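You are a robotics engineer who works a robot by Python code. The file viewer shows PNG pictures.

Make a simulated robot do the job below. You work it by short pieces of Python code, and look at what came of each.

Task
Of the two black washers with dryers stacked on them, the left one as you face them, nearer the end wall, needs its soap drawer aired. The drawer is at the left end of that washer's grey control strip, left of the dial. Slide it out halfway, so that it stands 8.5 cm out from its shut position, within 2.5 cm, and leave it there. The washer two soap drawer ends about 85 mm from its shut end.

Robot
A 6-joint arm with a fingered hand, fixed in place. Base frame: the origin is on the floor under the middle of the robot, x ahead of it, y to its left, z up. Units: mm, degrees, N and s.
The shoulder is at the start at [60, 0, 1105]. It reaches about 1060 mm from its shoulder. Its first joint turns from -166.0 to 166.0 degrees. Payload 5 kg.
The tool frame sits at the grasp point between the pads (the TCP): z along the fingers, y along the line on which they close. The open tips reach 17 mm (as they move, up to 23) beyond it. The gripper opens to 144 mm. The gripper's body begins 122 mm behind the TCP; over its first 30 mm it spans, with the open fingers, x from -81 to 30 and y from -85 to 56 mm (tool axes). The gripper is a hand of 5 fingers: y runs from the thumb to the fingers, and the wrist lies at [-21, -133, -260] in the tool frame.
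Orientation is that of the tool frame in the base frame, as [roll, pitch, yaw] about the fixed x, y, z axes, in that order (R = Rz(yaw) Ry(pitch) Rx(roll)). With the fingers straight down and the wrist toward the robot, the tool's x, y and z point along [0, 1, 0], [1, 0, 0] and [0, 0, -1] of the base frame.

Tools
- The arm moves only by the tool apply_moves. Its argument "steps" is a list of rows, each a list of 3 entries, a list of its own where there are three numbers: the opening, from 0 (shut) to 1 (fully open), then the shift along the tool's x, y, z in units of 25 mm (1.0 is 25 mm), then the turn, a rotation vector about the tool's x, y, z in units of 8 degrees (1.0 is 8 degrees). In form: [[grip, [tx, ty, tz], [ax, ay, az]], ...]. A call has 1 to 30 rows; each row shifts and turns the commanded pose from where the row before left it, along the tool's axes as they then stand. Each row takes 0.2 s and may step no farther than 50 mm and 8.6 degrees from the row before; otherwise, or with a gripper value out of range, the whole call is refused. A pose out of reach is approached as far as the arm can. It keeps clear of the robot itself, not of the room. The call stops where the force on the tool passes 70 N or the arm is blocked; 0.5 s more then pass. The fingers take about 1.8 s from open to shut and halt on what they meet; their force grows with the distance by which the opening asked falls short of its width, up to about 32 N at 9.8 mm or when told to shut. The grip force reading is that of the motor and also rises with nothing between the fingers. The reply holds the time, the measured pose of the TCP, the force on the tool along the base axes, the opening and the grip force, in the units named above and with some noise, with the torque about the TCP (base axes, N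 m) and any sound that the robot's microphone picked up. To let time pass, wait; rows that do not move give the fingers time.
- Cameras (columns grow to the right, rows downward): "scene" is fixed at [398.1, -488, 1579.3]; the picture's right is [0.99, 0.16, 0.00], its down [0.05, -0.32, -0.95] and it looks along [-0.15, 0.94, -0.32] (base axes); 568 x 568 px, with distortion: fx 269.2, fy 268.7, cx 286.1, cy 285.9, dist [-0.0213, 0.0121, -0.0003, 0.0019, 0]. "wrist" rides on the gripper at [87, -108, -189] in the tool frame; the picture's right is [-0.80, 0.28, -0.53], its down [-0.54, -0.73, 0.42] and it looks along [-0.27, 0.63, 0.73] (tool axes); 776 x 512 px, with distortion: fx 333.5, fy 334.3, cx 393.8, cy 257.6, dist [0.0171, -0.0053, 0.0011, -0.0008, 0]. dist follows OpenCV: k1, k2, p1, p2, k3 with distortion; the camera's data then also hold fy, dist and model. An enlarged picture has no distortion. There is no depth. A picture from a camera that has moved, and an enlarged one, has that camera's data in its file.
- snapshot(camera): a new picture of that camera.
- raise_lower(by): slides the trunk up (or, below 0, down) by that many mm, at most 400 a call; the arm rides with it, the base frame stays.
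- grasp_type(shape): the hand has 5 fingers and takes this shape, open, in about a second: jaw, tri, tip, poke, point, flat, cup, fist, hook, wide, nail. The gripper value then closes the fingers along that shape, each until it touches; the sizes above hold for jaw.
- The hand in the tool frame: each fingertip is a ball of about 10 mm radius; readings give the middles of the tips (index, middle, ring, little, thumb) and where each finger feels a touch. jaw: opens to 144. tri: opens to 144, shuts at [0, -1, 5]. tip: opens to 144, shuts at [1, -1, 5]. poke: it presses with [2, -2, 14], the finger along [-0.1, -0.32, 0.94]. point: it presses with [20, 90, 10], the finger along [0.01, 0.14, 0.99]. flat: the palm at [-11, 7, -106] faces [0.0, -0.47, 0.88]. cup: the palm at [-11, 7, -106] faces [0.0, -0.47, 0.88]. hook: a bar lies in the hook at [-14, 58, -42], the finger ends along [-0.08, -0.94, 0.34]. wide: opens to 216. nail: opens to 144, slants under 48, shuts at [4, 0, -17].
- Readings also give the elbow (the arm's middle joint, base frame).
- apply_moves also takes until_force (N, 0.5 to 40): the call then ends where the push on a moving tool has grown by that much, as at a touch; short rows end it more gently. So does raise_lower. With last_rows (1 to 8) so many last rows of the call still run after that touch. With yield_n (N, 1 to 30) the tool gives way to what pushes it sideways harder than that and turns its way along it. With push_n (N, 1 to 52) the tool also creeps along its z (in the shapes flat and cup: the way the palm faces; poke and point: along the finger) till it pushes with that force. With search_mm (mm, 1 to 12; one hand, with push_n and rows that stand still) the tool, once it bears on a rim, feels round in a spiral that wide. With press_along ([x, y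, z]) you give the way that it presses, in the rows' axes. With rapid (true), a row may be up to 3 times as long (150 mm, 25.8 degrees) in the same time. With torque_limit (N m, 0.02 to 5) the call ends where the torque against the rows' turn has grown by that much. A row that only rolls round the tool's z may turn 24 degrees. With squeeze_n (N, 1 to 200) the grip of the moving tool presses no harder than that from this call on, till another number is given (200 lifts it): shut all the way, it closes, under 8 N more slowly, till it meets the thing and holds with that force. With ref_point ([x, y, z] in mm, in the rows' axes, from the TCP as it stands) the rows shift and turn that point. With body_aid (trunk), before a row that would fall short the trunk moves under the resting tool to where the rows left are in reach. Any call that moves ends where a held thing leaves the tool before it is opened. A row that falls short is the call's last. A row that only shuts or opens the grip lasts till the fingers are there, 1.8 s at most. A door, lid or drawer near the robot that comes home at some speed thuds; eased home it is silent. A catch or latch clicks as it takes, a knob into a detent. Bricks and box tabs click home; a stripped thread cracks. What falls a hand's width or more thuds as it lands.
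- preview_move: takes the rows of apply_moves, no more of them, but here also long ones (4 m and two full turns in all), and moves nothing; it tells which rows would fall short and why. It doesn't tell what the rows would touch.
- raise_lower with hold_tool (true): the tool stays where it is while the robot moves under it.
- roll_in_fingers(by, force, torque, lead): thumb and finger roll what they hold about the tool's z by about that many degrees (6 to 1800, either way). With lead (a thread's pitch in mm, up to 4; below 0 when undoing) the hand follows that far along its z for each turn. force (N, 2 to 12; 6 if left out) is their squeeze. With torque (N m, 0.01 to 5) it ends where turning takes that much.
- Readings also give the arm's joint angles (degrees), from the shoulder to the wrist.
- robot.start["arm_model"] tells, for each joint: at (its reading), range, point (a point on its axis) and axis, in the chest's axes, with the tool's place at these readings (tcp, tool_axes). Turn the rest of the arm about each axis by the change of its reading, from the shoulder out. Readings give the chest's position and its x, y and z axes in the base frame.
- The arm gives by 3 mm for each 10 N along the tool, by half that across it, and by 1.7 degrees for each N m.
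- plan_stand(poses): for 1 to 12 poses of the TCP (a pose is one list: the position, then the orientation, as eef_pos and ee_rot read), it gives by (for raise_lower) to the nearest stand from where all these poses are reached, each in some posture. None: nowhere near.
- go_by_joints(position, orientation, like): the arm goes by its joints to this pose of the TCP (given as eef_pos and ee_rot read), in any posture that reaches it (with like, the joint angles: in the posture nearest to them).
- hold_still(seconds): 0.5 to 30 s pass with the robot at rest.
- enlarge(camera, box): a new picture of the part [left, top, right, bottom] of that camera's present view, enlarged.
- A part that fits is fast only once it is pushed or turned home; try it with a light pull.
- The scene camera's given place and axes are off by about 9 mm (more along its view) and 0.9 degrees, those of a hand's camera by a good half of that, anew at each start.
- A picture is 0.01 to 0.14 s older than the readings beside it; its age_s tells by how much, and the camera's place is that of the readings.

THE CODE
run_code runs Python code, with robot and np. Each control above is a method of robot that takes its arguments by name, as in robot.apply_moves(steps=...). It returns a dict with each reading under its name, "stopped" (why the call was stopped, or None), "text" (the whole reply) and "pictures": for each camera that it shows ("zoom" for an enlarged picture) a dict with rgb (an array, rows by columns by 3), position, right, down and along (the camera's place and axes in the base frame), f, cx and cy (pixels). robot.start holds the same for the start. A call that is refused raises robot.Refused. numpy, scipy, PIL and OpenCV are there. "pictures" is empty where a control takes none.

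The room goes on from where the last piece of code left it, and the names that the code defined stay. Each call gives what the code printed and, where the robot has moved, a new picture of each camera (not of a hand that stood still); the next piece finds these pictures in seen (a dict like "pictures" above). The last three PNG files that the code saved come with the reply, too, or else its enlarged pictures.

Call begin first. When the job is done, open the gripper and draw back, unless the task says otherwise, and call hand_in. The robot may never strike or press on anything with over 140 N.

Request:
begin()

```text
The code runs in /workdir/runs/start0.
clock: 0.0
eef_pos: [-247.0, 548.9, 1006.0]
ee_rot: [180.0, 0.1, 90.0]
force: [0.9, 0.0, 0.1]
wrist_torque: [0.01, 0.01, 0.01]
width: 143.6
finger_force: 0.1
shape: jaw
fingertips: [[9.0, 81.2, 5.3], [-16.7, 82.7, 6.7], [-38.9, 82.4, -0.2], [-61.2, 80.4, -26.1], [0.3, -82.5, 3.5]]
joint angles: [-129.9, 45.1, 0.0, 58.7, -72.1, 125.4, 86.7]
elbow: [-116.4, 214.4, 1327.0]
trunk travel left (down, up): [-514.0, 76.0]
chest position: [-1.5, 1.7, 1104.6]
chest axes: [[1.0, -0.0002, 0.0016], [0.0002, 1.0, -0.0021], [-0.0016, 0.0021, 1.0]]
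at 0 s; pictures: scene, wrist
```

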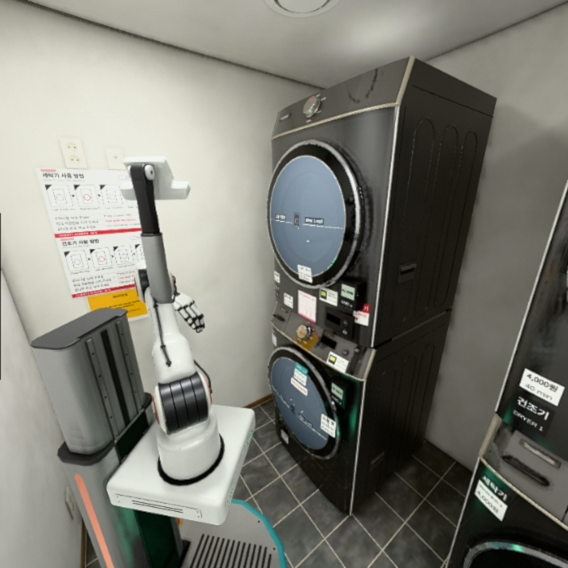

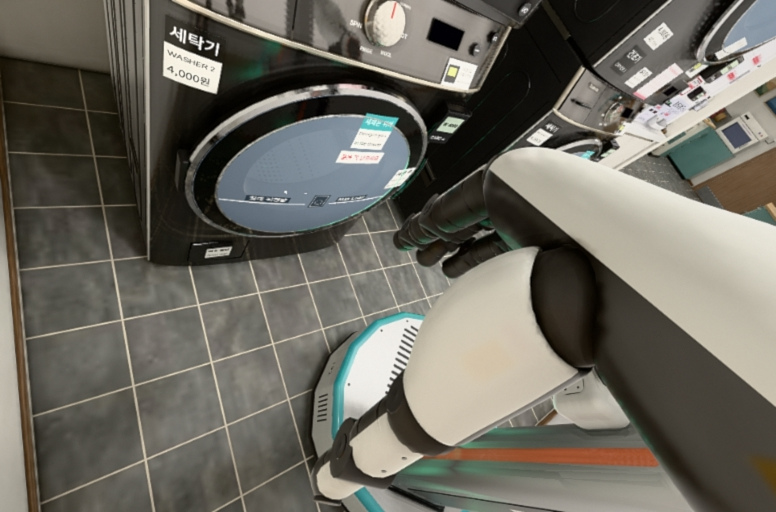

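```python
import json
s=robot.start
for k,v in s.items():
    if k!='pictures': print(k,v)
for c,p in s['pictures'].items():
    print(c,{k:v for k,v in p.items() if k!='rgb'})
r=robot.enlarge(camera='scene',box=[255,280,375,400])
r2=robot.enlarge(camera='scene',box=[430,380,568,518])
```

```text
stopped None
text clock: 0.0
eef_pos: [-247.0, 548.9, 1006.0]
ee_rot: [180.0, 0.1, 90.0]
force: [0.9, 0.0, 0.1]
wrist_torque: [0.01, 0.01, 0.01]
width: 143.6
finger_force: 0.1
shape: jaw
fingertips: [[9.0, 81.2, 5.3], [-16.7, 82.7, 6.7], [-38.9, 82.4, -0.2], [-61.2, 80.4, -26.1], [0.3, -82.5, 3.5]]
joint angles: [-129.9, 45.1, 0.0, 58.7, -72.1, 125.4, 86.7]
elbow: [-116.4, 214.4, 1327.0]
trunk travel left (down, up): [-514.0, 76.0]
chest position: [-1.5, 1.7, 1104.6]
chest axes: [[1.0, -0.0002, 0.0016], [0.0002, 1.0, -0.0021], [-0.0016, 0.0021, 1.0]]
clock 0.0
eef_pos [-247.0, 548.9, 1006.0]
ee_rot [180.0, 0.1, 90.0]
force [0.9, 0.0, 0.1]
wrist_torque [0.01, 0.01, 0.01]
width 143.6
finger_force 0.1
shape jaw
fingertips [[9.0, 81.2, 5.3], [-16.7, 82.7, 6.7], [-38.9, 82.4, -0.2], [-61.2, 80.4, -26.1], [0.3, -82.5, 3.5]]
joint angles [-129.9, 45.1, 0.0, 58.7, -72.1, 125.4, 86.7]
elbow [-116.4, 214.4, 1327.0]
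trunk travel left (down, up) [-514.0, 76.0]
chest position [-1.5, 1.7, 1104.6]
chest axes [[1.0, -0.0002, 0.0016], [0.0002, 1.0, -0.0021], [-0.0016, 0.0021, 1.0]]
arm_model {'at': [-129.93, 45.06, 0.0, 58.74, -72.09, 125.36, 86.7], 'range': [[-164.0, 164.0], [-84.0, 118.0], [0.0, 0.0], [2.0, 147.0], [-164.0, 164.0], [-164.0, 164.0], [-172.0, 172.0]], 'point': [[61.5, -1.9, -171.5], [61.8, -2.3, 0.1], [13.7, 55.2, 75.3], [-116.3, 210.5, 223.0], [-204.1, 315.4, 230.1], [-378.1, 523.3, 164.3], [-336.1, 523.5, 108.3]], 'axis': [[-0.0016, 0.0021, -1.0], [-0.7669, -0.6418, -0.0001], [0.0, 0.0, 0.0], [-0.7669, -0.6418, -0.0001], [-0.6237, 0.7453, -0.2359], [-0.3914, 0.0528, -0.9187], [0.6001, 0.0023, -0.8]], 'slides': [False, False, False, False, False, False, False], 'tcp': [-245.3, 545.4, -96.1], 'tool_axes': [[0.0003, 1.0, 0.0031], [1.0, -0.0003, -0.0022], [-0.0022, 0.0031, -1.0]]}
scene {'position': array([ 398.1, -488. , 1579.3]), 'right': array([0.9874, 0.158 , 0.    ]), 'down': array([ 0.0506, -0.3163, -0.9473]), 'along': array([-0.1496,  0.9354, -0.3204]), 'f': 269.2, 'cx': 286.1, 'cy': 285.9, 'fy': 268.7, 'dist': array([-0.0213,  0.0121, -0.0003,  0.0019,  0.    ]), 'model': 'radial', 'age_s': 0.033}
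wrist {'position': array([-356.8,  637. , 1195. ]), 'right': array([ 0.2836, -0.7963,  0.5343]), 'down': array([-0.7259, -0.5423, -0.4229]), 'along': array([ 0.6265, -0.2679, -0.7319]), 'f': 333.5, 'cx': 393.8, 'cy': 257.6, 'fy': 334.3, 'dist': array([ 0.0171, -0.0053,  0.0011, -0.0008,  0.    ]), 'model': 'radial', 'age_s': 0.016}
at 0 s; pictures: 002_zoom.png, 003_zoom.png
```

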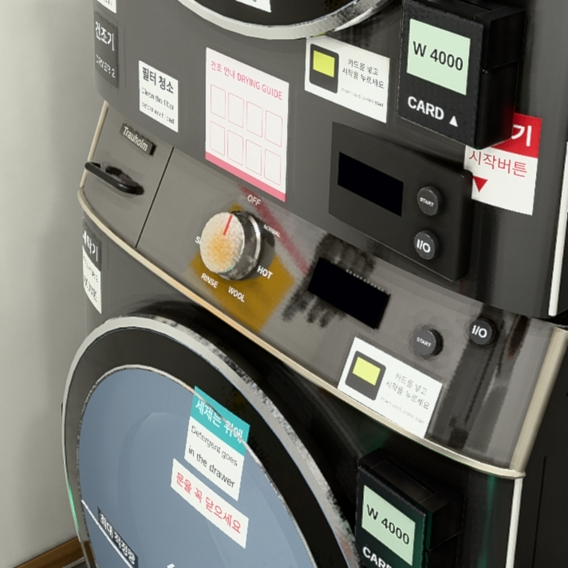

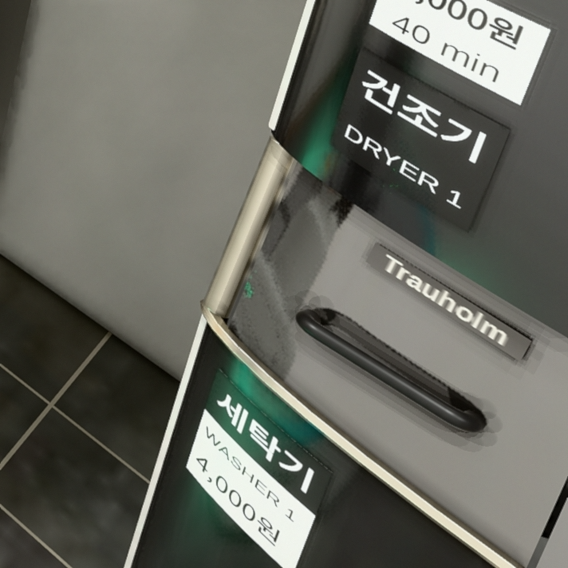

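```python
import cv2
from scipy.spatial.transform import Rotation as Rot
from PIL import Image
np.set_printoptions(precision=3,suppress=True)
def ray(p,u,v):
    K=np.array([[p['f'],0,p['cx']],[0,p.get('fy',p['f']),p['cy']],[0,0,1.]])
    d=np.array(p.get('dist',np.zeros(5)),float)
    x,y=cv2.undistortPoints(np.array([[[u,v]]],float),K,d)[0,0]
    w=x*np.array(p['right'])+y*np.array(p['down'])+np.array(p['along'])
    return np.array(p['position'],float),w/np.linalg.norm(w)
def proj(p,X):
    X=np.atleast_2d(X).astype(float)-p['position']
    c=np.stack([X@p['right'],X@p['down'],X@p['along']],1)
    K=np.array([[p['f'],0,p['cx']],[0,p.get('fy',p['f']),p['cy']],[0,0,1.]])
    d=np.array(p.get('dist',np.zeros(5)),float)
    return cv2.projectPoints(c,np.zeros(3),np.zeros(3),K,d)[0][:,0]
def tri(rays):
    A=np.zeros((3,3));b=np.zeros(3)
    for o,d in rays:
        M=np.eye(3)-np.outer(d,d);A+=M;b+=M@o
    X=np.linalg.solve(A,b)
    return X,[round(float(np.linalg.norm((np.eye(3)-np.outer(d,d))@(X-o))),1) for o,d in rays]
def onz(r,z):
    o,d=r;return o+d*(z-o[2])/d[2]
S=s['pictures']['scene'];W=s['pictures']['wrist'];Z=r['pictures']['zoom']
print({k:v for k,v in Z.items() if k!='rgb'})
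print('dial',tri([ray(Z,224,246),ray(W,387,22)]))
print('sticker TL of card',tri([ray(Z,355,337),ray(W,450,58)]))
print('label washer2 BR',tri([ray(Z,101,314),ray(W,217,94)]))
print('label washer2 BL',tri([ray(Z,83,288),ray(W,162,81)]))
print('teal TL',tri([ray(Z,196,387),ray(W,366,114)]))
print('floor L',onz(ray(W,150,263),0),'floor R scene',onz(ray(S,350,514),0), onz(ray(S,278,440),0), onz(ray(S,425,440),0))
print('wall',onz(ray(W,8,200),0),onz(ray(W,38,500),0),onz(ray(S,250,408),0))
rw=robot.enlarge(camera='wrist',box=[130,0,530,264])
```

```text
{'position': array([ 398.1, -488. , 1579.3]), 'right': array([0.987, 0.158, 0.   ]), 'down': array([ 0.051, -0.316, -0.947]), 'along': array([-0.15 ,  0.935, -0.32 ]), 'f': 1265.9, 'cx': 148.0, 'cy': 27.9, 'age_s': 0.033}
dial (array([290.057, 708.207, 935.037]), [5.0, 5.0])
sticker TL of card (array([428.087, 579.613, 915.706]), [2.4, 2.4])
label washer2 BR (array([120.565, 875.264, 730.535]), [0.4, 0.4])
label washer2 BL (array([ 82.026, 942.289, 722.905]), [2.0, 2.0])
teal TL (array([267.059, 657.454, 788.036]), [1.0, 1.0])
floor L [ 78.416 956.068   0.   ] floor R scene [577.704 491.402   0.   ] [123.244 874.155   0.   ] [1110.692 1031.266    0.   ]
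wall [  46.369 1326.726    0.   ] [-497.059  772.612    0.   ] [-147.128 1125.847    0.   ]
at 0 s; pictures: 004_zoom.png
```

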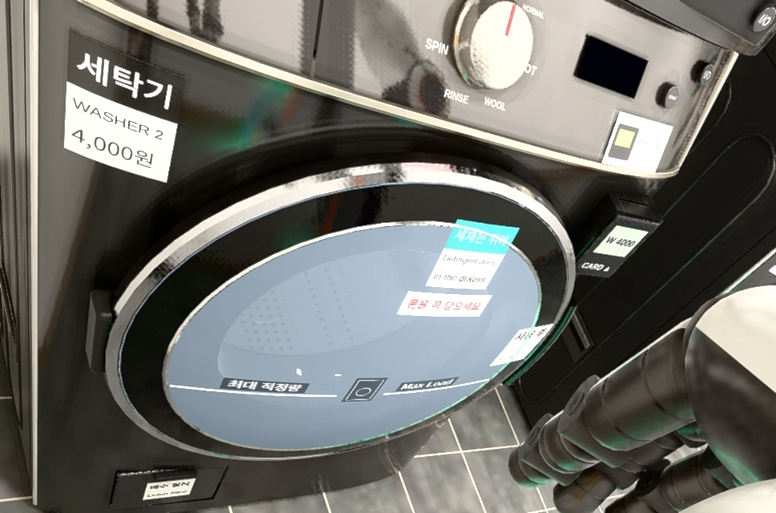

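```python
ang=np.radians(45.5)
U=np.array([np.cos(ang),np.sin(ang),0]);V=np.array([np.sin(ang),-np.cos(ang),0]);ZZ=np.array([0,0,1.])
def wf(X): X=np.asarray(X,float); return np.array([X@U,X@V,X[2]])
def bf(u,v,z): return u*U+v*V+z*ZZ
def Rof(e): return Rot.from_euler('xyz',e,degrees=True).as_matrix()
def Eof(R): return Rot.from_matrix(R).as_euler('xyz',degrees=True)
def Rtool(pitch,yaw=0):
    # z along U tilted down by pitch; y up
    Uy=Rot.from_euler('z',yaw,degrees=True).apply(U)
    a=np.radians(pitch)
    z=np.cos(a)*Uy-np.sin(a)*ZZ; y=np.sin(a)*Uy+np.cos(a)*ZZ
    return np.stack([np.cross(y,z),y,z],1)
last=s
def rows_to(P,R,g,step=30,astep=6,frm=None):
    P0,R0=(np.array(last['eef_pos'],float),Rof(last['ee_rot'])) if frm is None else frm
    rv=Rot.from_matrix(R0.T@R).as_rotvec()
    n=int(max(1,np.ceil(np.linalg.norm(P-P0)/step),np.ceil(np.degrees(np.linalg.norm(rv))/astep)))
    rows=[];Rc=R0.copy()
    for i in range(n):
        t=Rc.T@((P-P0)/n)
        rows.append([g,[float(x) for x in t/25],[float(x) for x in np.degrees(rv/n)/8]])
        Rc=Rc@Rot.from_rotvec(rv/n).as_matrix()
    return rows
def show(r):
    print('t',r['clock'],'stopped',r['stopped'],'pos',r['eef_pos'],'wf',wf(r['eef_pos']),'rot',r['ee_rot'],'F',r['force'],'Fw',wf(r['force']),'T',r['wrist_torque'],'w',r['width'],'ff',r['finger_force'])
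    print('  joints',r['joint angles'],'elbow',r['elbow'],'elbow wf',wf(r['elbow']))
def go(P,R,g,step=30,astep=6,**kw):
    global last
    r=robot.apply_moves(steps=rows_to(P,R,g,step,astep),**kw);last=r;show(r);return r
print('tcp wf',wf(s['eef_pos']),'dial',wf([290,708,935]),'corner',wf([78,956,0]),wf([578,491,0]),'wall',wf([46,1327,0]),wf([-497,773,0]))
print('label',wf([120.6,875.3,730.5]),wf([82,942,723]))
for (a,b) in [(88,165),(140,190)]:
    o,d=ray(Z,a,b)
    for uu in (690,710,730):
        print(uu,wf(o+d*(uu-o@U)/(d@U)))
P1=bf(430,-520,960);R1=Rtool(55)
print(P1,Eof(R1))
print(robot.preview_move(steps=rows_to(P1,R1,1))['text'])
```

```text
tcp wf [ 218.379 -560.902 1006.   ] dial [ 708.245 -289.401  935.   ] corner [ 736.538 -614.436    0.   ] [755.332  68.112   0.   ] wall [ 978.725 -897.297    0.   ] [ 202.991 -896.288    0.   ]
label [ 708.838 -527.488  730.5  ] [ 729.356 -601.77   723.   ]
690 [ 690.    -523.371  941.733]
710 [ 710.    -553.656  924.934]
730 [ 730.    -583.941  908.134]
690 [ 690.    -418.19   950.145]
710 [ 710.    -445.704  933.567]
730 [ 730.    -473.217  916.989]
[-69.499 671.171 960.   ] [145.    0.  135.5]
would fall short: row 1, 2, 3, 4, 5, 6, 7, 8, 9, 10 (row 1: the arm would meet the robot's body; short by 15.0 mm and 4.0 degrees; the last pose is in reach with the trunk moved by -450.0 mm; with body_aid the robot looks for a place from which the rows are in reach)
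fingertips at the last pose, as now bent (base frame): [[-28.0, 726.0, 1003.0], [-9.0, 709.0, 1003.0], [6.0, 691.0, 1008.0], [9.0, 664.0, 1028.0], [-116.0, 623.0, 910.0]]
at 0 s; pictures: scene, wrist
```

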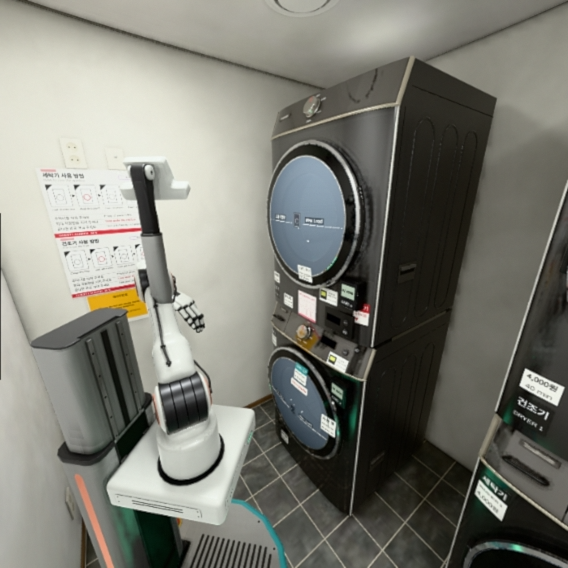

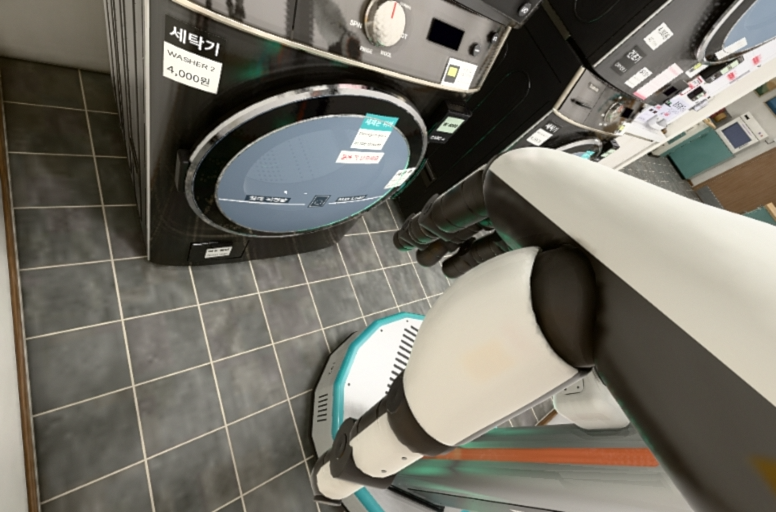

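```python
from scipy.optimize import least_squares
am=s['arm_model']
at=np.array(am['at']);pts=np.array(am['point']);axs=np.array(am['axis']);rng=np.array(am['range'])
def fk(q,chest=None):
    chest=np.array(last['chest position']) if chest is None else chest
    R=np.eye(3);t=np.zeros(3);P=[]
    for i in range(7):
        P.append(R@pts[i]+t+chest)
        if i==2: continue
        Ri=Rot.from_rotvec(axs[i]/np.linalg.norm(axs[i])*np.radians(q[i]-at[i])).as_matrix()
        t=R@(pts[i]-Ri@pts[i])+t;R=R@Ri
    return R@np.array(am['tcp'])+t+chest,R@np.array(am['tool_axes']).T,np.array(P)
idx=[0,1,3,4,5,6]
def ik(P,R,q0,chest=None):
    def f(x):
        q=np.zeros(7);q[idx]=x
        p,r,_=fk(q,chest)
        return np.r_[p-P,300*Rot.from_matrix(r.T@R).as_rotvec()]
    o=least_squares(f,np.clip(np.array(q0)[idx],rng[idx,0]+.1,rng[idx,1]-.1),bounds=(rng[idx,0],rng[idx,1]))
    q=np.zeros(7);q[idx]=o.x
    return q,np.linalg.norm(o.fun)
def allik(P,R,chest=None,n=25):
    g=np.random.default_rng(0);out=[]
    for i in range(n):
        q0=g.uniform(rng[:,0],rng[:,1]+1e-9);q0[0]=g.uniform(-140,-60);q0[1]=g.uniform(20,100)
        q,e=ik(P,R,q0,chest)
        if e<1 and not any(np.abs(q-o).max()<2 for o in out): out.append(q)
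    return out
print(fk(at))
for pitch in (55,30,10):
  for u in (480,690):
    print('pitch',pitch,'u',u)
    for q in allik(bf(u,-490,935),Rtool(pitch),n=12): print('  ',q.round(0),[wf(x).round(0) for x in fk(q)[2][[3,5]]])
```

```text
(array([-246.8,  547.1, 1008.5]), array([[ 0.   ,  1.   , -0.002],
       [ 1.   , -0.   ,  0.003],
       [ 0.003, -0.002, -1.   ]]), array([[  60. ,   -0.2,  933.1],
       [  60.3,   -0.6, 1104.7],
       [  12.2,   56.9, 1179.9],
       [-117.8,  212.2, 1327.6],
       [-205.6,  317.1, 1334.7],
       [-379.6,  525. , 1268.9],
       [-337.6,  525.2, 1212.9]]))
pitch 55 u 480
   [-116.   38.    0.  102. -114.   75.  116.] [array([ 124., -191., 1360.]), array([ 222., -469., 1072.])]
   [-116.   38.    0.  102.  108.  -75.  -22.] [array([ 124., -191., 1360.]), array([ 222., -469., 1072.])]
pitch 55 u 690
   [ -98.   51.    0.   78. -115.   58.  110.] [array([ 223., -194., 1298.]), array([ 432., -469., 1072.])]
   [-98.  51.   0.  78.  97. -59. -38.] [array([ 223., -194., 1298.]), array([ 432., -469., 1072.])]
pitch 30 u 480
   [-120.   52.    0.  100. -142.  108.  118.] [array([ 125., -248., 1292.]), array([ 188., -469.,  950.])]
   [-120.   52.    0.  100.  107. -108.    7.] [array([ 125., -248., 1292.]), array([ 188., -469.,  950.])]
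pitch 30 u 690
   [-101.   62.    0.   78. -148.   88.  121.] [array([ 230., -227., 1238.]), array([ 398., -469.,  950.])]
   [-101.   62.    0.   78.   84.  -88.   -7.] [array([ 230., -227., 1238.]), array([ 398., -469.,  950.])]
pitch 10 u 480
   [-118.   66.    0.   91.  117. -139.   30.] [array([ 143., -281., 1211.]), array([ 201., -469.,  849.])]
pitch 10 u 690
   [-100.   76.    0.   67.   84. -114.    8.] [array([ 248., -243., 1153.]), array([ 411., -469.,  849.])]
at 0 s; pictures: none, as the robot has not moved
```

```python
def path_rows(poses,g,step=30,astep=6):
    frm=(np.array(last['eef_pos'],float),Rof(last['ee_rot']));rows=[]
    for P,R in poses:
        rows+=rows_to(P,R,g,step,astep,frm=frm);frm=(P,R)
    return rows
def track(poses,n=5):
    q=np.array(last['joint angles']);P0,R0=np.array(last['eef_pos'],float),Rof(last['ee_rot'])
    for P,R in poses:
        rv=Rot.from_matrix(R0.T@R).as_rotvec()
        for t in np.linspace(0,1,n+1)[1:]:
            q,e=ik(P0+(P-P0)*t,R0@Rot.from_rotvec(rv*t).as_matrix(),q);print('  ',q.round(0),round(e,1))
        P0,R0=P,R
R0=Rof(last['ee_rot'])
track([(P1,R1)])
for poses in ([(bf(330,-520,1006),R0),(bf(480,-490,960),Rtool(60))],[(bf(300,-530,1006),Rtool(90)),(bf(480,-490,960),Rtool(60))],[(bf(480,-490,960),Rtool(60))],[(bf(400,-480,960),Rtool(90,-45)),(bf(480,-490,960),Rtool(60,-10))]):
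    track(poses,3)
    print(robot.preview_move(steps=path_rows(poses,1))['text'])
```

```text
[-130.   44.    0.   66.  -76.  116.   88.] 0.0
   [-129.   41.    0.   74.  -81.  105.   91.] 0.0
   [-128.   39.    0.   83.  -88.   96.   96.] 0.0
   [-125.   38.    0.   91.  -97.   87.  103.] 0.0
   [-122.   37.    0.   99. -109.   80.  110.] 0.0
   [-127.   44.    0.   61.  -71.  122.   86.] 0.0
   [-123.   43.    0.   63.  -70.  118.   86.] 0.0
   [-120.   42.    0.   65.  -70.  115.   85.] 0.0
   [-120.   38.    0.   77.  -76.   98.   90.] 0.0
   [-119.   35.    0.   89.  -87.   82.   98.] 0.0
   [-115.   34.    0.  101. -106.   70.  110.] 0.0
would fall short: row 1, 2, 3, 4, 5, 6, 7, 8, 9, 10, 11, 12, 13, 14 (row 1: the arm would meet the robot's body; short by 25.0 mm and 0.0 degrees; the last pose is in reach with the trunk moved by -450.0 mm; with body_aid the robot looks for a place from which the rows are in reach)
fingertips at the last pose, as now bent (base frame): [[31.0, 743.0, 997.0], [50.0, 727.0, 996.0], [65.0, 709.0, 1002.0], [70.0, 682.0, 1023.0], [-63.0, 635.0, 916.0]]
   [-129.   38.    0.   71.  -68.  107.   85.] 0.0
   [-126.   31.    0.   83.  -65.   90.   82.] 0.0
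   [-123.   24.    0.   92.  -62.   73.   77.] 0.0
   [-121.   26.    0.   96.  -75.   69.   87.] 0.0
   [-118.   29.    0.  100.  -90.   68.   99.] 0.0
   [-115.   34.    0.  101. -106.   70.  110.] 0.0
would fall short: row 1, 2, 3, 4, 5, 6, 7, 8, 9, 10, 11, 12, 13, 14, 15 (row 1: the arm would meet the robot's body; short by 10.0 mm and 5.0 degrees; the last pose is in reach with the trunk moved by -450.0 mm; with body_aid the robot looks for a place from which the rows are in reach)
fingertips at the last pose, as now bent (base frame): [[31.0, 744.0, 997.0], [50.0, 727.0, 996.0], [64.0, 709.0, 1002.0], [69.0, 683.0, 1023.0], [-63.0, 635.0, 916.0]]
   [-127.   40.    0.   73.  -77.  106.   90.] 0.0
   [-122.   36.    0.   89.  -87.   86.   98.] 0.0
   [-115.   34.    0.  101. -106.   70.  110.] 0.0
would fall short: row 1, 2, 3, 4, 5, 6, 7, 8, 9, 10 (row 1: the arm would meet the robot's body; short by 23.0 mm and 5.0 degrees; the last pose is in reach with the trunk moved by -450.0 mm; with body_aid the robot looks for a place from which the rows are in reach)
fingertips at the last pose, as now bent (base frame): [[31.0, 743.0, 997.0], [50.0, 727.0, 996.0], [65.0, 709.0, 1002.0], [69.0, 682.0, 1023.0], [-63.0, 635.0, 916.0]]
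   [-124.   43.    0.   66.  -69.  116.   89.] 0.0
   [-119.   41.    0.   70.  -66.  108.   90.] 0.0
   [-113.   41.    0.   73.  -65.  101.   90.] 0.0
   [-115.   40.    0.   78.  -75.   94.   92.] 0.0
   [-116.   39.    0.   85.  -87.   87.   97.] 0.0
   [-116.   39.    0.   92. -101.   81.  103.] 0.0
would fall short: row 1, 2, 3, 4, 5, 6, 7, 10, 11, 12, 13, 14, 15 (row 1: the arm would meet the robot's body; short by 24.0 mm and 0.0 degrees; the last pose is in reach with the trunk moved by -400.0 mm; with body_aid the robot looks for a place from which the rows are in reach)
fingertips at the last pose, as now bent (base frame): [[40.0, 735.0, 996.0], [56.0, 715.0, 996.0], [68.0, 695.0, 1002.0], [68.0, 668.0, 1023.0], [-71.0, 644.0, 916.0]]
at 0 s; pictures: scene, wrist
```

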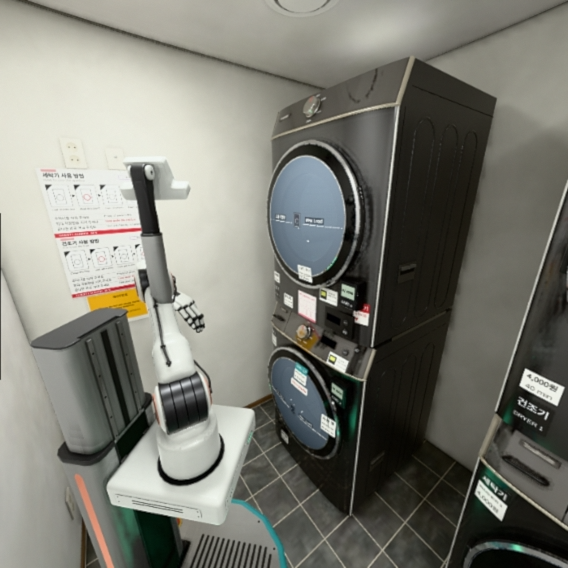

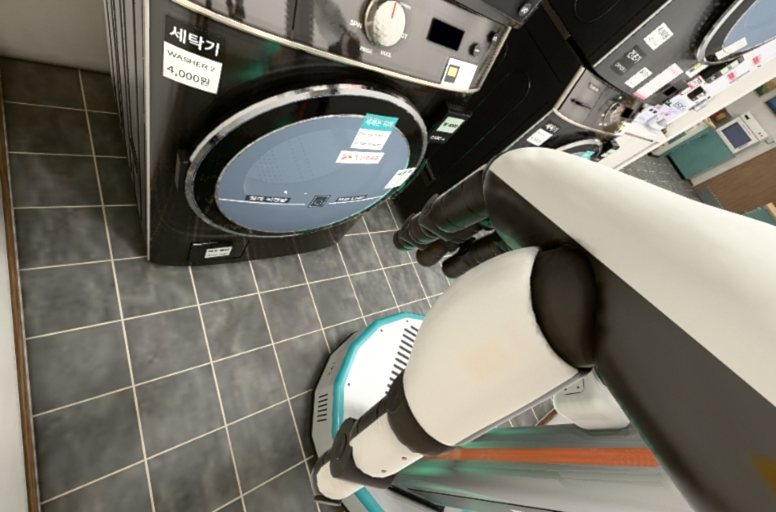

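```python
rz=robot.enlarge(camera='scene',box=[40,140,320,420])
print(proj(S,fk(at)[2]),proj(S,s['eef_pos']))
for nm,row in [('0',[1,[0,0,0],[0,0,0]]),('+x',[1,[1,0,0],[0,0,0]]),('-x',[1,[-1,0,0],[0,0,0]]),('+y',[1,[0,1,0],[0,0,0]]),('-y',[1,[0,-1,0],[0,0,0]]),('+z',[1,[0,0,1],[0,0,0]]),('-z',[1,[0,0,-1],[0,0,0]]),
   ('+rx',[1,[0,0,0],[1,0,0]]),('-rx',[1,[0,0,0],[-1,0,0]]),('+ry',[1,[0,0,0],[0,1,0]]),('-ry',[1,[0,0,0],[0,-1,0]]),('+rz',[1,[0,0,0],[0,0,1]]),('-rz',[1,[0,0,0],[0,0,-1]])]:
    print(nm,robot.preview_move(steps=[row])['text'].split('\n')[0])
```

```text
[[190.455 450.177]
 [182.179 398.598]
 [172.778 357.474]
 [154.979 282.877]
 [150.208 270.39 ]
 [146.558 270.803]
 [157.282 283.47 ]] [[184.776 324.923]]
0 every row is in reach
+x every row is in reach
-x would fall short: row 1 (row 1: the arm would meet the robot's body; short by 24.0 mm and 0.0 degrees; no clear posture reaches the last pose from here; with body_aid the robot looks for a place from which the rows are in reach)
+y would fall short: row 1 (row 1: the arm would meet the robot's body; short by 23.0 mm and 0.0 degrees; no clear posture reaches the last pose from here; with body_aid the robot looks for a place from which the rows are in reach)
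-y every row is in reach
+z every row is in reach
-z would fall short: row 1 (row 1: the arm would meet the robot's body; short by 15.0 mm and 0.0 degrees; the last pose is in reach with the trunk moved by 50.0 mm; with body_aid the robot looks for a place from which the rows are in reach)
+rx would fall short: row 1 (row 1: the arm would meet the robot's body; short by 0.0 mm and 8.0 degrees; no clear posture reaches the last pose from here; with body_aid the robot looks for a place from which the rows are in reach)
-rx every row is in reach
+ry would fall short: row 1 (row 1: the arm would meet the robot's body; short by 0.0 mm and 8.0 degrees; no clear posture reaches the last pose from here; with body_aid the robot looks for a place from which the rows are in reach)
-ry every row is in reach
+rz every row is in reach
-rz would fall short: row 1 (row 1: the arm would meet the robot's body; short by 0.0 mm and 8.0 degrees; no clear posture reaches the last pose from here; it does with the tool turned by [-12.0, 9.0, 0.0] degrees about the base axes; with body_aid the robot looks for a place from which the rows are in reach)
at 0 s; pictures: scene, wrist, 012_zoom.png
```

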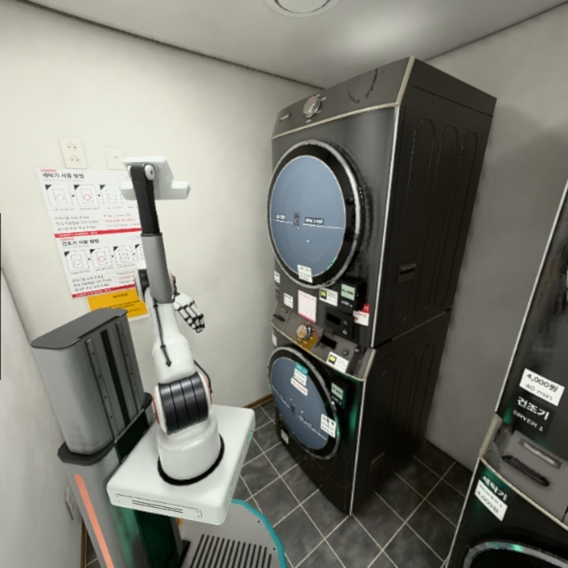

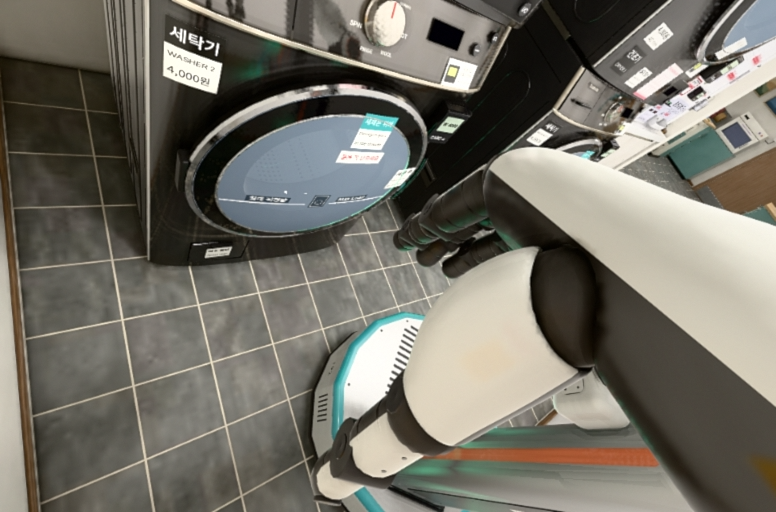

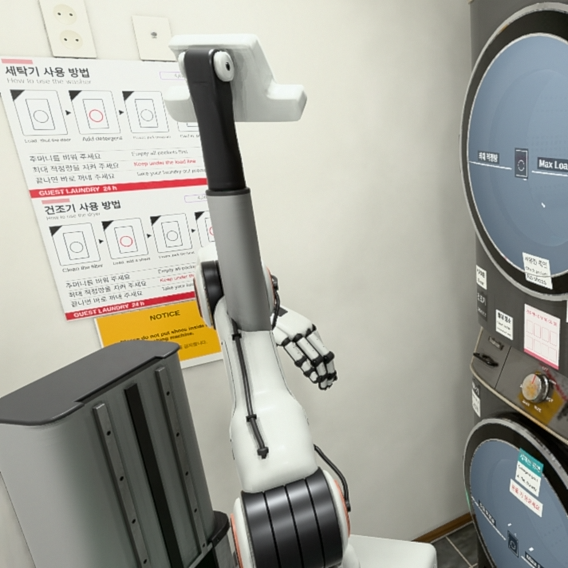

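```python
def pv(poses,g=1,**k):
    t=robot.preview_move(steps=path_rows(poses,g,**k))['text'].split('\n')[0];return t
q0=np.array(last['joint angles'])
p00,r00,_=fk(q0)
off=np.array(last['eef_pos'])-p00
for j in idx:
    for d in (-6,6):
        q=q0.copy();q[j]+=d
        p,R_,_=fk(q)
        print(j,d,pv([(p+off,R_)],step=45,astep=8)[:200])
for pitch in (55,30,10):
  for u in (480,600,690):
    P=bf(u,-490,935);print(pitch,u,robot.plan_stand(poses=[list(P)+list(Eof(Rtool(pitch)))])['text'].split('\n')[0])
```

```text
0 -6 would fall short: row 2 (row 2: the arm would meet the robot's body; short by 4.0 mm and 0.0 degrees; no clear posture reaches the last pose from here; with body_aid the robot looks for a place from w
0 6 would fall short: row 1, 2 (row 1: the arm would meet the robot's body; short by 8.0 mm and 1.0 degrees; another posture of the arm reaches the last pose; with body_aid the robot looks for a place fro
1 -6 would fall short: row 1, 2 (row 1: the arm would meet the robot's body; short by 30.0 mm and 3.0 degrees; no clear posture reaches the last pose from here; with body_aid the robot looks for a place fr
1 6 every row is in reach
3 -6 would fall short: row 2 (row 2: the arm would meet the robot's body; short by 20.0 mm and 3.0 degrees; another posture of the arm reaches the last pose; with body_aid the robot looks for a place from 
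3 6 every row is in reach
4 -6 every row is in reach
4 6 every row is in reach
5 -6 every row is in reach
5 6 every row is in reach
6 -6 every row is in reach
6 6 every row is in reach
55 480 by: -500.0
55 600 by: 0.0
55 690 by: 0.0
30 480 by: 0.0
30 600 by: 0.0
30 690 by: -100.0
10 480 by: 0.0
10 600 by: -100.0
10 690 by: -200.0
at 0 s; pictures: scene, wrist
```

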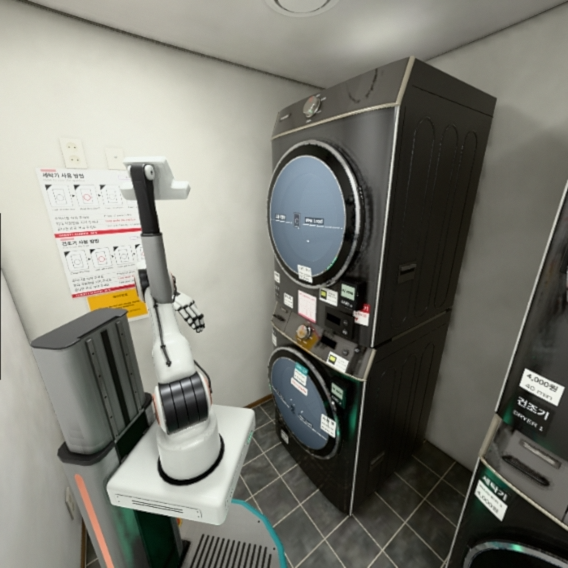

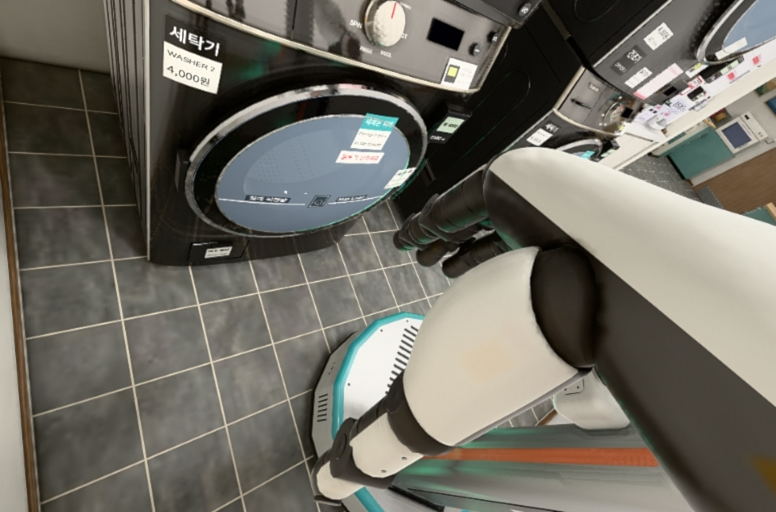

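```python
cands={
'a':[(bf(225,-570,900),R0),(bf(450,-520,880),Rtool(45))],
'b':[(bf(225,-570,880),R0),(bf(470,-520,900),Rtool(40))],
'c':[(bf(225,-580,880),R0),(bf(450,-540,850),Rtool(55))],
}
for k,poses in cands.items():
    print(k,pv(poses));track(poses,3)
```

```text
a every row is in reach
   [-130.   48.    0.   59.  -69.  121.   91.] 0.0
   [-130.   50.    0.   60.  -67.  116.   95.] 0.0
   [-129.   53.    0.   60.  -64.  112.   98.] 0.0
   [-129.   52.    0.   71.  -79.  102.  101.] 0.0
   [-127.   50.    0.   84.  -98.   93.  110.] 0.0
   [-122.   52.    0.   95. -124.   91.  120.] 0.0
b every row is in reach
   [-130.   48.    0.   60.  -69.  120.   92.] 0.0
   [-130.   51.    0.   61.  -66.  115.   96.] 0.0
   [-129.   54.    0.   61.  -63.  110.  100.] 0.0
   [-129.   53.    0.   70.  -81.  103.  102.] 0.0
   [-127.   52.    0.   83. -102.   96.  110.] 0.0
   [-121.   53.    0.   94. -130.   95.  119.] 0.0
c every row is in reach
   [-130.   49.    0.   59.  -69.  120.   91.] 0.0
   [-130.   52.    0.   58.  -66.  116.   95.] 0.0
   [-129.   56.    0.   57.  -64.  112.   98.] 0.0
   [-128.   54.    0.   68.  -76.  100.  100.] 0.0
   [-126.   52.    0.   80.  -91.   87.  108.] 0.0
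   [-121.   52.    0.   91. -113.   79.  118.] 0.0
at 0 s; pictures: scene, wrist
```

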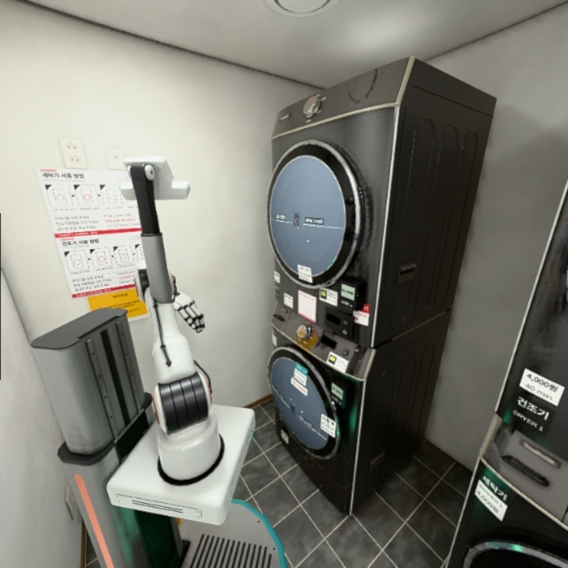

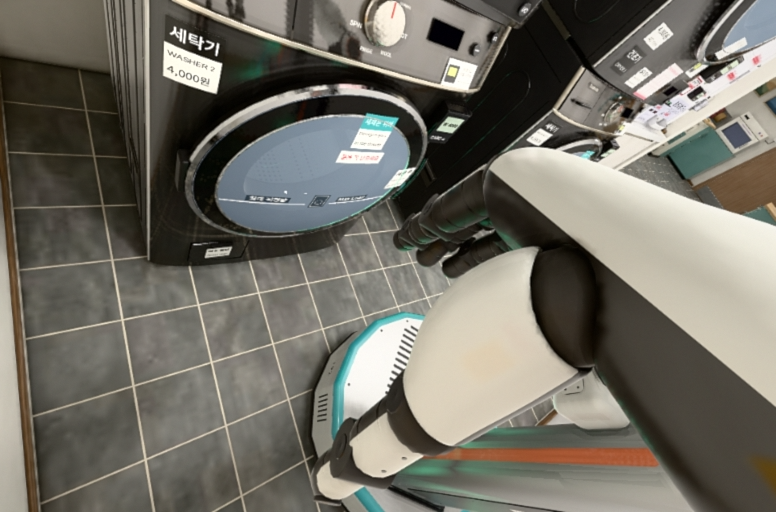

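```python
last=robot.apply_moves(steps=path_rows(cands['a'],1,step=25,astep=5));show(last)
WA=last['pictures']['wrist']
```

```text
t 4.2 stopped None pos [-57.5, 687.1, 880.1] wf [ 449.772 -522.607  880.1  ] rot [134.8, 0.2, 135.4] F [-0.4, 0.1, 0.4] Fw [-0.209 -0.355  0.4  ] T [-0.03, 0.0, 0.0] w 143.7 ff 0.1
  joints [-122.1, 51.5, 0.0, 95.6, -123.9, 90.9, 120.1] elbow [-102.7, 254.3, 1292.6] elbow wf [ 109.396 -251.492 1292.6  ]
Traceback (most recent call last):
  File "code9", line 3, in <module>
    WA=last['pictures']['wrist']
       ~~~~~~~~~~~~~~~~^^^^^^^^^
KeyError: 'wrist'
at 4 s; pictures: scene, wrist
```

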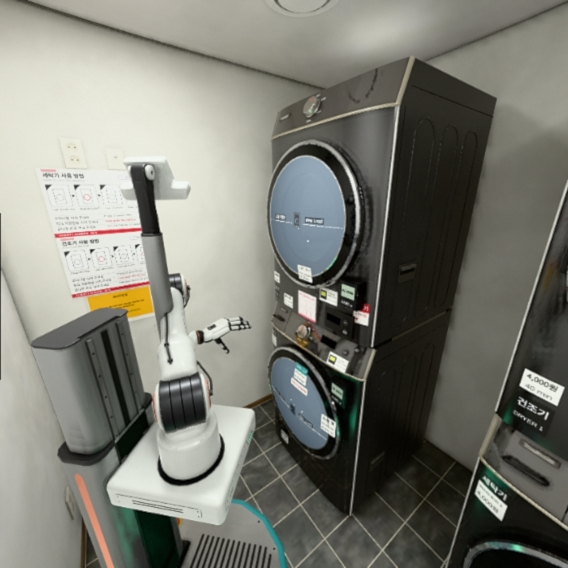

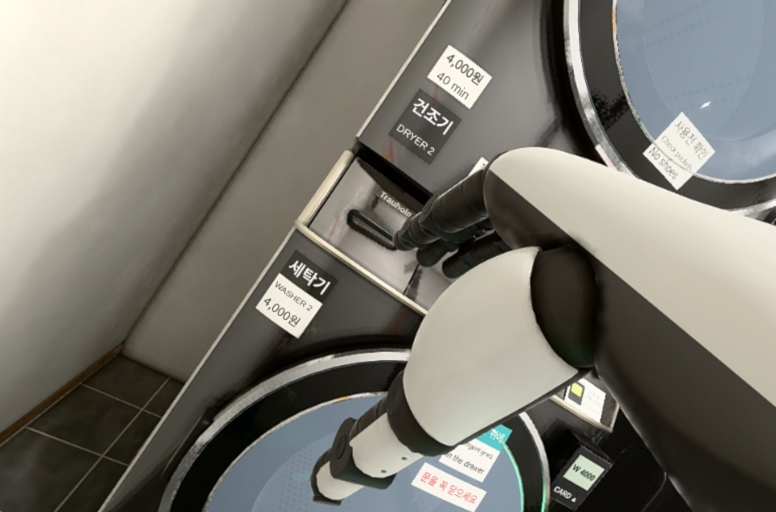

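```python
WA=seen['wrist']
ZA=robot.enlarge(camera='wrist',box=[280,140,480,320])['pictures']['zoom']
Image.fromarray(ZA['rgb']).save('ZA.png')
poses=[(bf(530,-420,850),Rtool(45))]
print(pv(poses));track(poses,2)
t=pv(poses)
if t.startswith('every'):
    go(*poses[0],1,step=20)
    WB=robot.snapshot(camera='wrist')['pictures']['wrist']
    c=proj(WB,bf(700,-500,930))[0];print(c)
    ZB=robot.enlarge(camera='wrist',box=[int(c[0]-120),int(c[1]-100),int(c[0]+120),int(c[1]+100)])['pictures']['zoom']
    Image.fromarray(ZB['rgb']).save('ZB.png')
```

```text
every row is in reach
   [-117.   51.    0.  102. -129.   89.  127.] 0.0
   [-110.   50.    0.  108. -136.   87.  133.] 0.0
t 6.7 stopped None pos [73.3, 671.0, 849.0] wf [ 529.968 -418.029  849.   ] rot [135.4, -0.2, 135.6] F [-0.1, 0.1, 0.2] Fw [ 0.001 -0.141  0.2  ] T [0.0, -0.01, -0.02] w 143.7 ff 0.1
  joints [-109.9, 49.2, 0.0, 108.7, -136.3, 86.6, 134.3] elbow [-37.8, 279.3, 1309.8] elbow wf [ 172.716 -222.725 1309.8  ]
[348.511 167.639]
at 7 s; pictures: scene, wrist, ZA.png, ZB.png
```

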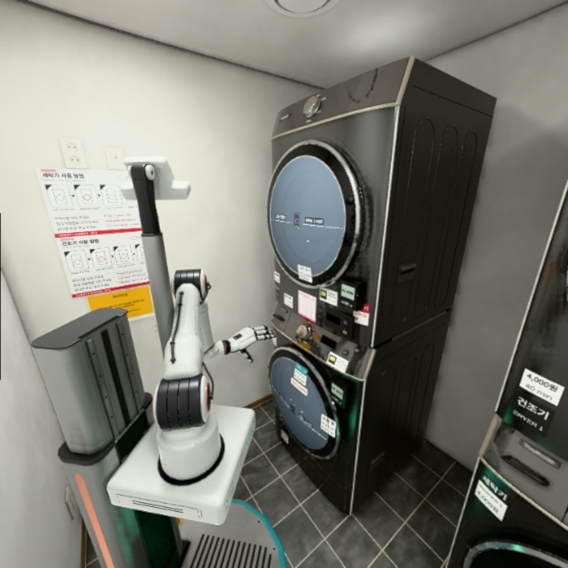

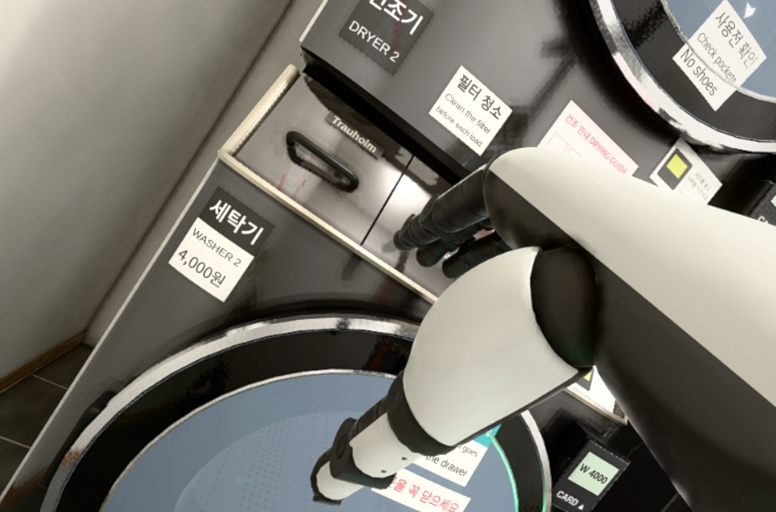

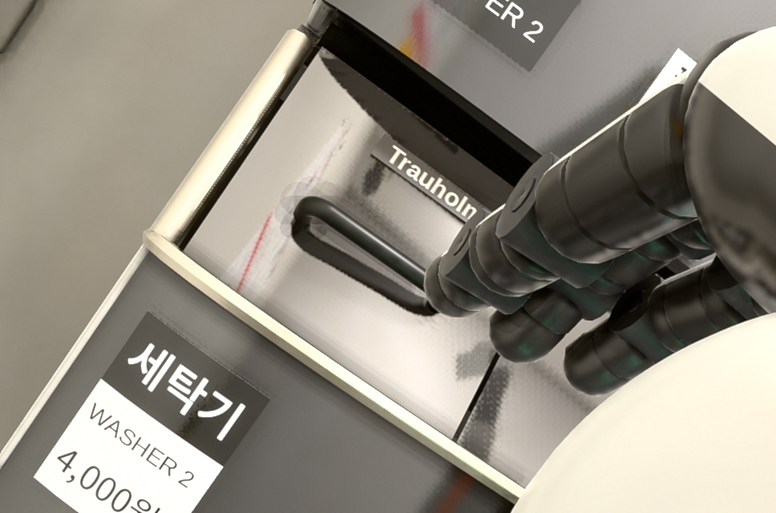

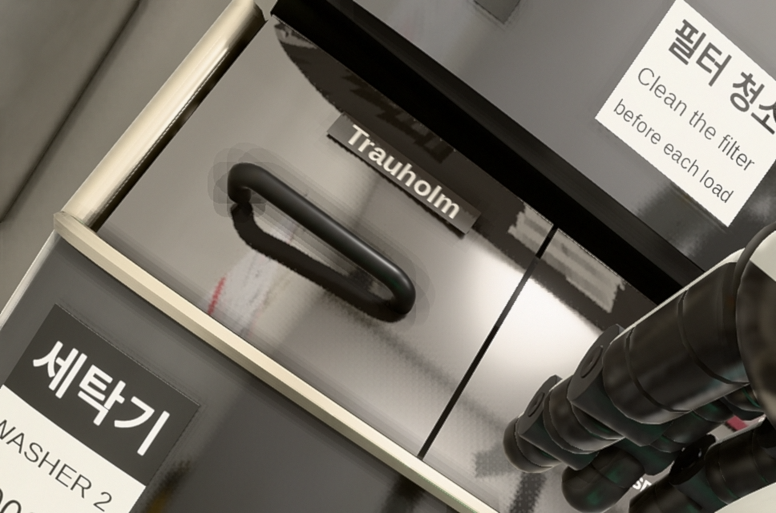

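```python
F={'lab white TL':((101,379),(25,368)),'lab white TR':((224,464),(141,485)),'lab TL':((149,311),(62,303)),'lab TR':((269,399),(199,405)),
'dr BR':((455,440),(420,457)),'dr TL':((322,48),(275,17)),'dr BL':((183,252),(97,233)),'plate BL':((371,153),(327,134)),'T':((394,147),(351,126)),'h corner':((308,208),(243,176)),'h foot':((300,228),(241,203)),'trim L':((146,236),(57,218))}
for k,(a,b) in F.items():
    X,e=tri([ray(ZA,*a),ray(ZB,*b)]);print(k,wf(X).round(1),e)
poses=[(bf(560,-400,930),Rtool(55))]
t=pv(poses);print(t);track(poses,2)
if t.startswith('every'):
    go(*poses[0],1,step=20)
    WC=robot.snapshot(camera='wrist')['pictures']['wrist']
    c=proj(WC,bf(700,-500,930))[0];print(c)
    ZC=robot.enlarge(camera='wrist',box=[int(c[0]-120),int(c[1]-100),int(c[0]+120),int(c[1]+100)])['pictures']['zoom']
```

```text
lab white TL [ 717.2 -598.6  798.1] [5.0, 5.0]
lab white TR [ 683.4 -530.6  797.1] [1.3, 1.3]
lab TL [ 715.7 -598.8  835.2] [0.3, 0.3]
lab TR [ 691.1 -529.6  835. ] [0.1, 0.1]
dr BR [ 681.1 -443.4  869.4] [0.5, 0.5]
dr TL [ 769.  -601.3  992.5] [0.3, 0.3]
dr BL [ 714.1 -601.5  868.5] [0.2, 0.2]
plate BL [ 742.3 -551.6  961.5] [0.8, 0.8]
T [ 737.2 -544.4  970.4] [1.1, 1.1]
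h corner [ 703.3 -565.4  921.7] [0.3, 0.3]
h foot [ 712.4 -561.9  911.7] [1.0, 1.0]
trim L [ 725.8 -620.2  863.2] [0.3, 0.3]
would fall short: row 2, 3 (row 2: the arm would meet the robot's body; short by 6.0 mm and 1.0 degrees; another posture of the arm reaches the last pose; with body_aid the robot looks for a place from which the rows are in reach)
   [-107.   41.    0.  111. -131.   77.  131.] 0.0
   [-104.   33.    0.  112. -124.   68.  126.] 0.0
at 7 s; pictures: scene, wrist
```

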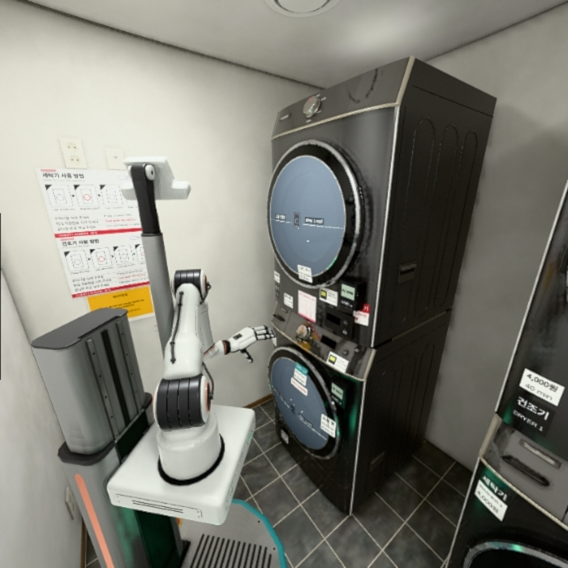

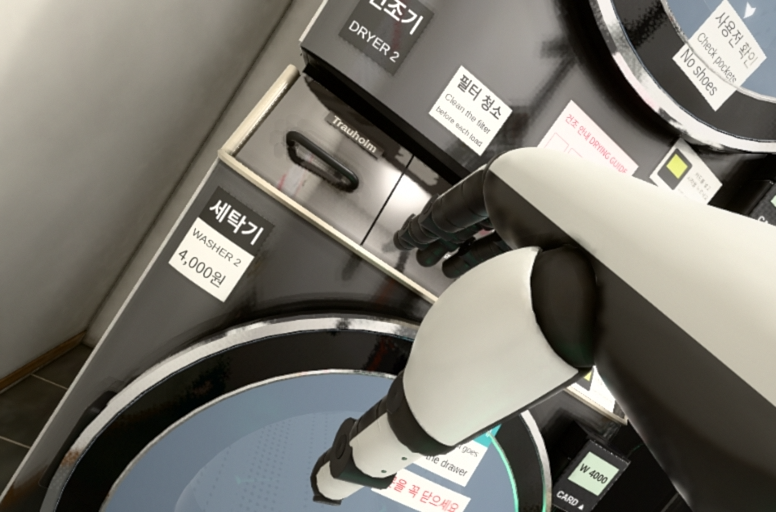

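```python
Rc0=Rof(s['ee_rot']);camR=Rc0.T@np.stack([W['right'],W['down'],W['along']],1);camP=Rc0.T@(W['position']-np.array(s['eef_pos']))
def cam_at(P,R):
    A=R@camR
    return dict(position=P+R@camP,right=A[:,0],down=A[:,1],along=A[:,2],f=W['f'],fy=W['fy'],cx=W['cx'],cy=W['cy'],dist=W['dist'])
Hc=bf(692,-520,922)
for (u,v,z,p,y) in [(580,-470,900,65,0),(590,-480,900,75,0),(570,-500,930,70,0),(590,-400,900,60,15),(600,-420,900,55,25),(560,-520,900,60,-20),(600,-440,880,45,0)]:
    P=bf(u,v,z);R=Rtool(p,y);c=cam_at(P,R)
    print((u,v,z,p,y),'cam',wf(c['position']).round(0),proj(c,Hc).round(0),ik(P,R,last['joint angles'])[0].round(0),pv([(P,R)])[:60])
```

```text
(580, -470, 900, 65, 0) cam [ 401. -558. 1025.] [[369. 205.]] [-104.   42.    0.   94. -105.   57.  112.] every row is in reach
(590, -480, 900, 75, 0) cam [ 435. -568. 1054.] [[388. 203.]] [-101.   42.    0.   86.  -86.   50.   96.] every row is in reach
(570, -500, 930, 70, 0) cam [ 402. -588. 1070.] [[384. 234.]] [-105.   41.    0.   87.  -92.   56.   99.] every row is in reach
(590, -400, 900, 60, 15) cam [ 384. -436. 1009.] [[330. 183.]] [ -94.   33.    0.  115. -143.   49.  140.] every row is in reach
(600, -420, 900, 55, 25) cam [ 383. -416.  992.] [[356. 216.]] [ -91.   35.    0.  115. -164.   52.  151.] every row is in reach
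(560, -520, 900, 60, -20) cam [ 412. -667. 1009.] [[368. 212.]] [-112.   59.    0.   65.  -99.   89.   95.] every row is in reach
(600, -440, 880, 45, 0) cam [ 389. -528.  936.] [[331. 202.]] [-105.   50.    0.   99. -136.   80.  129.] every row is in reach
at 7 s; pictures: scene, wrist
```

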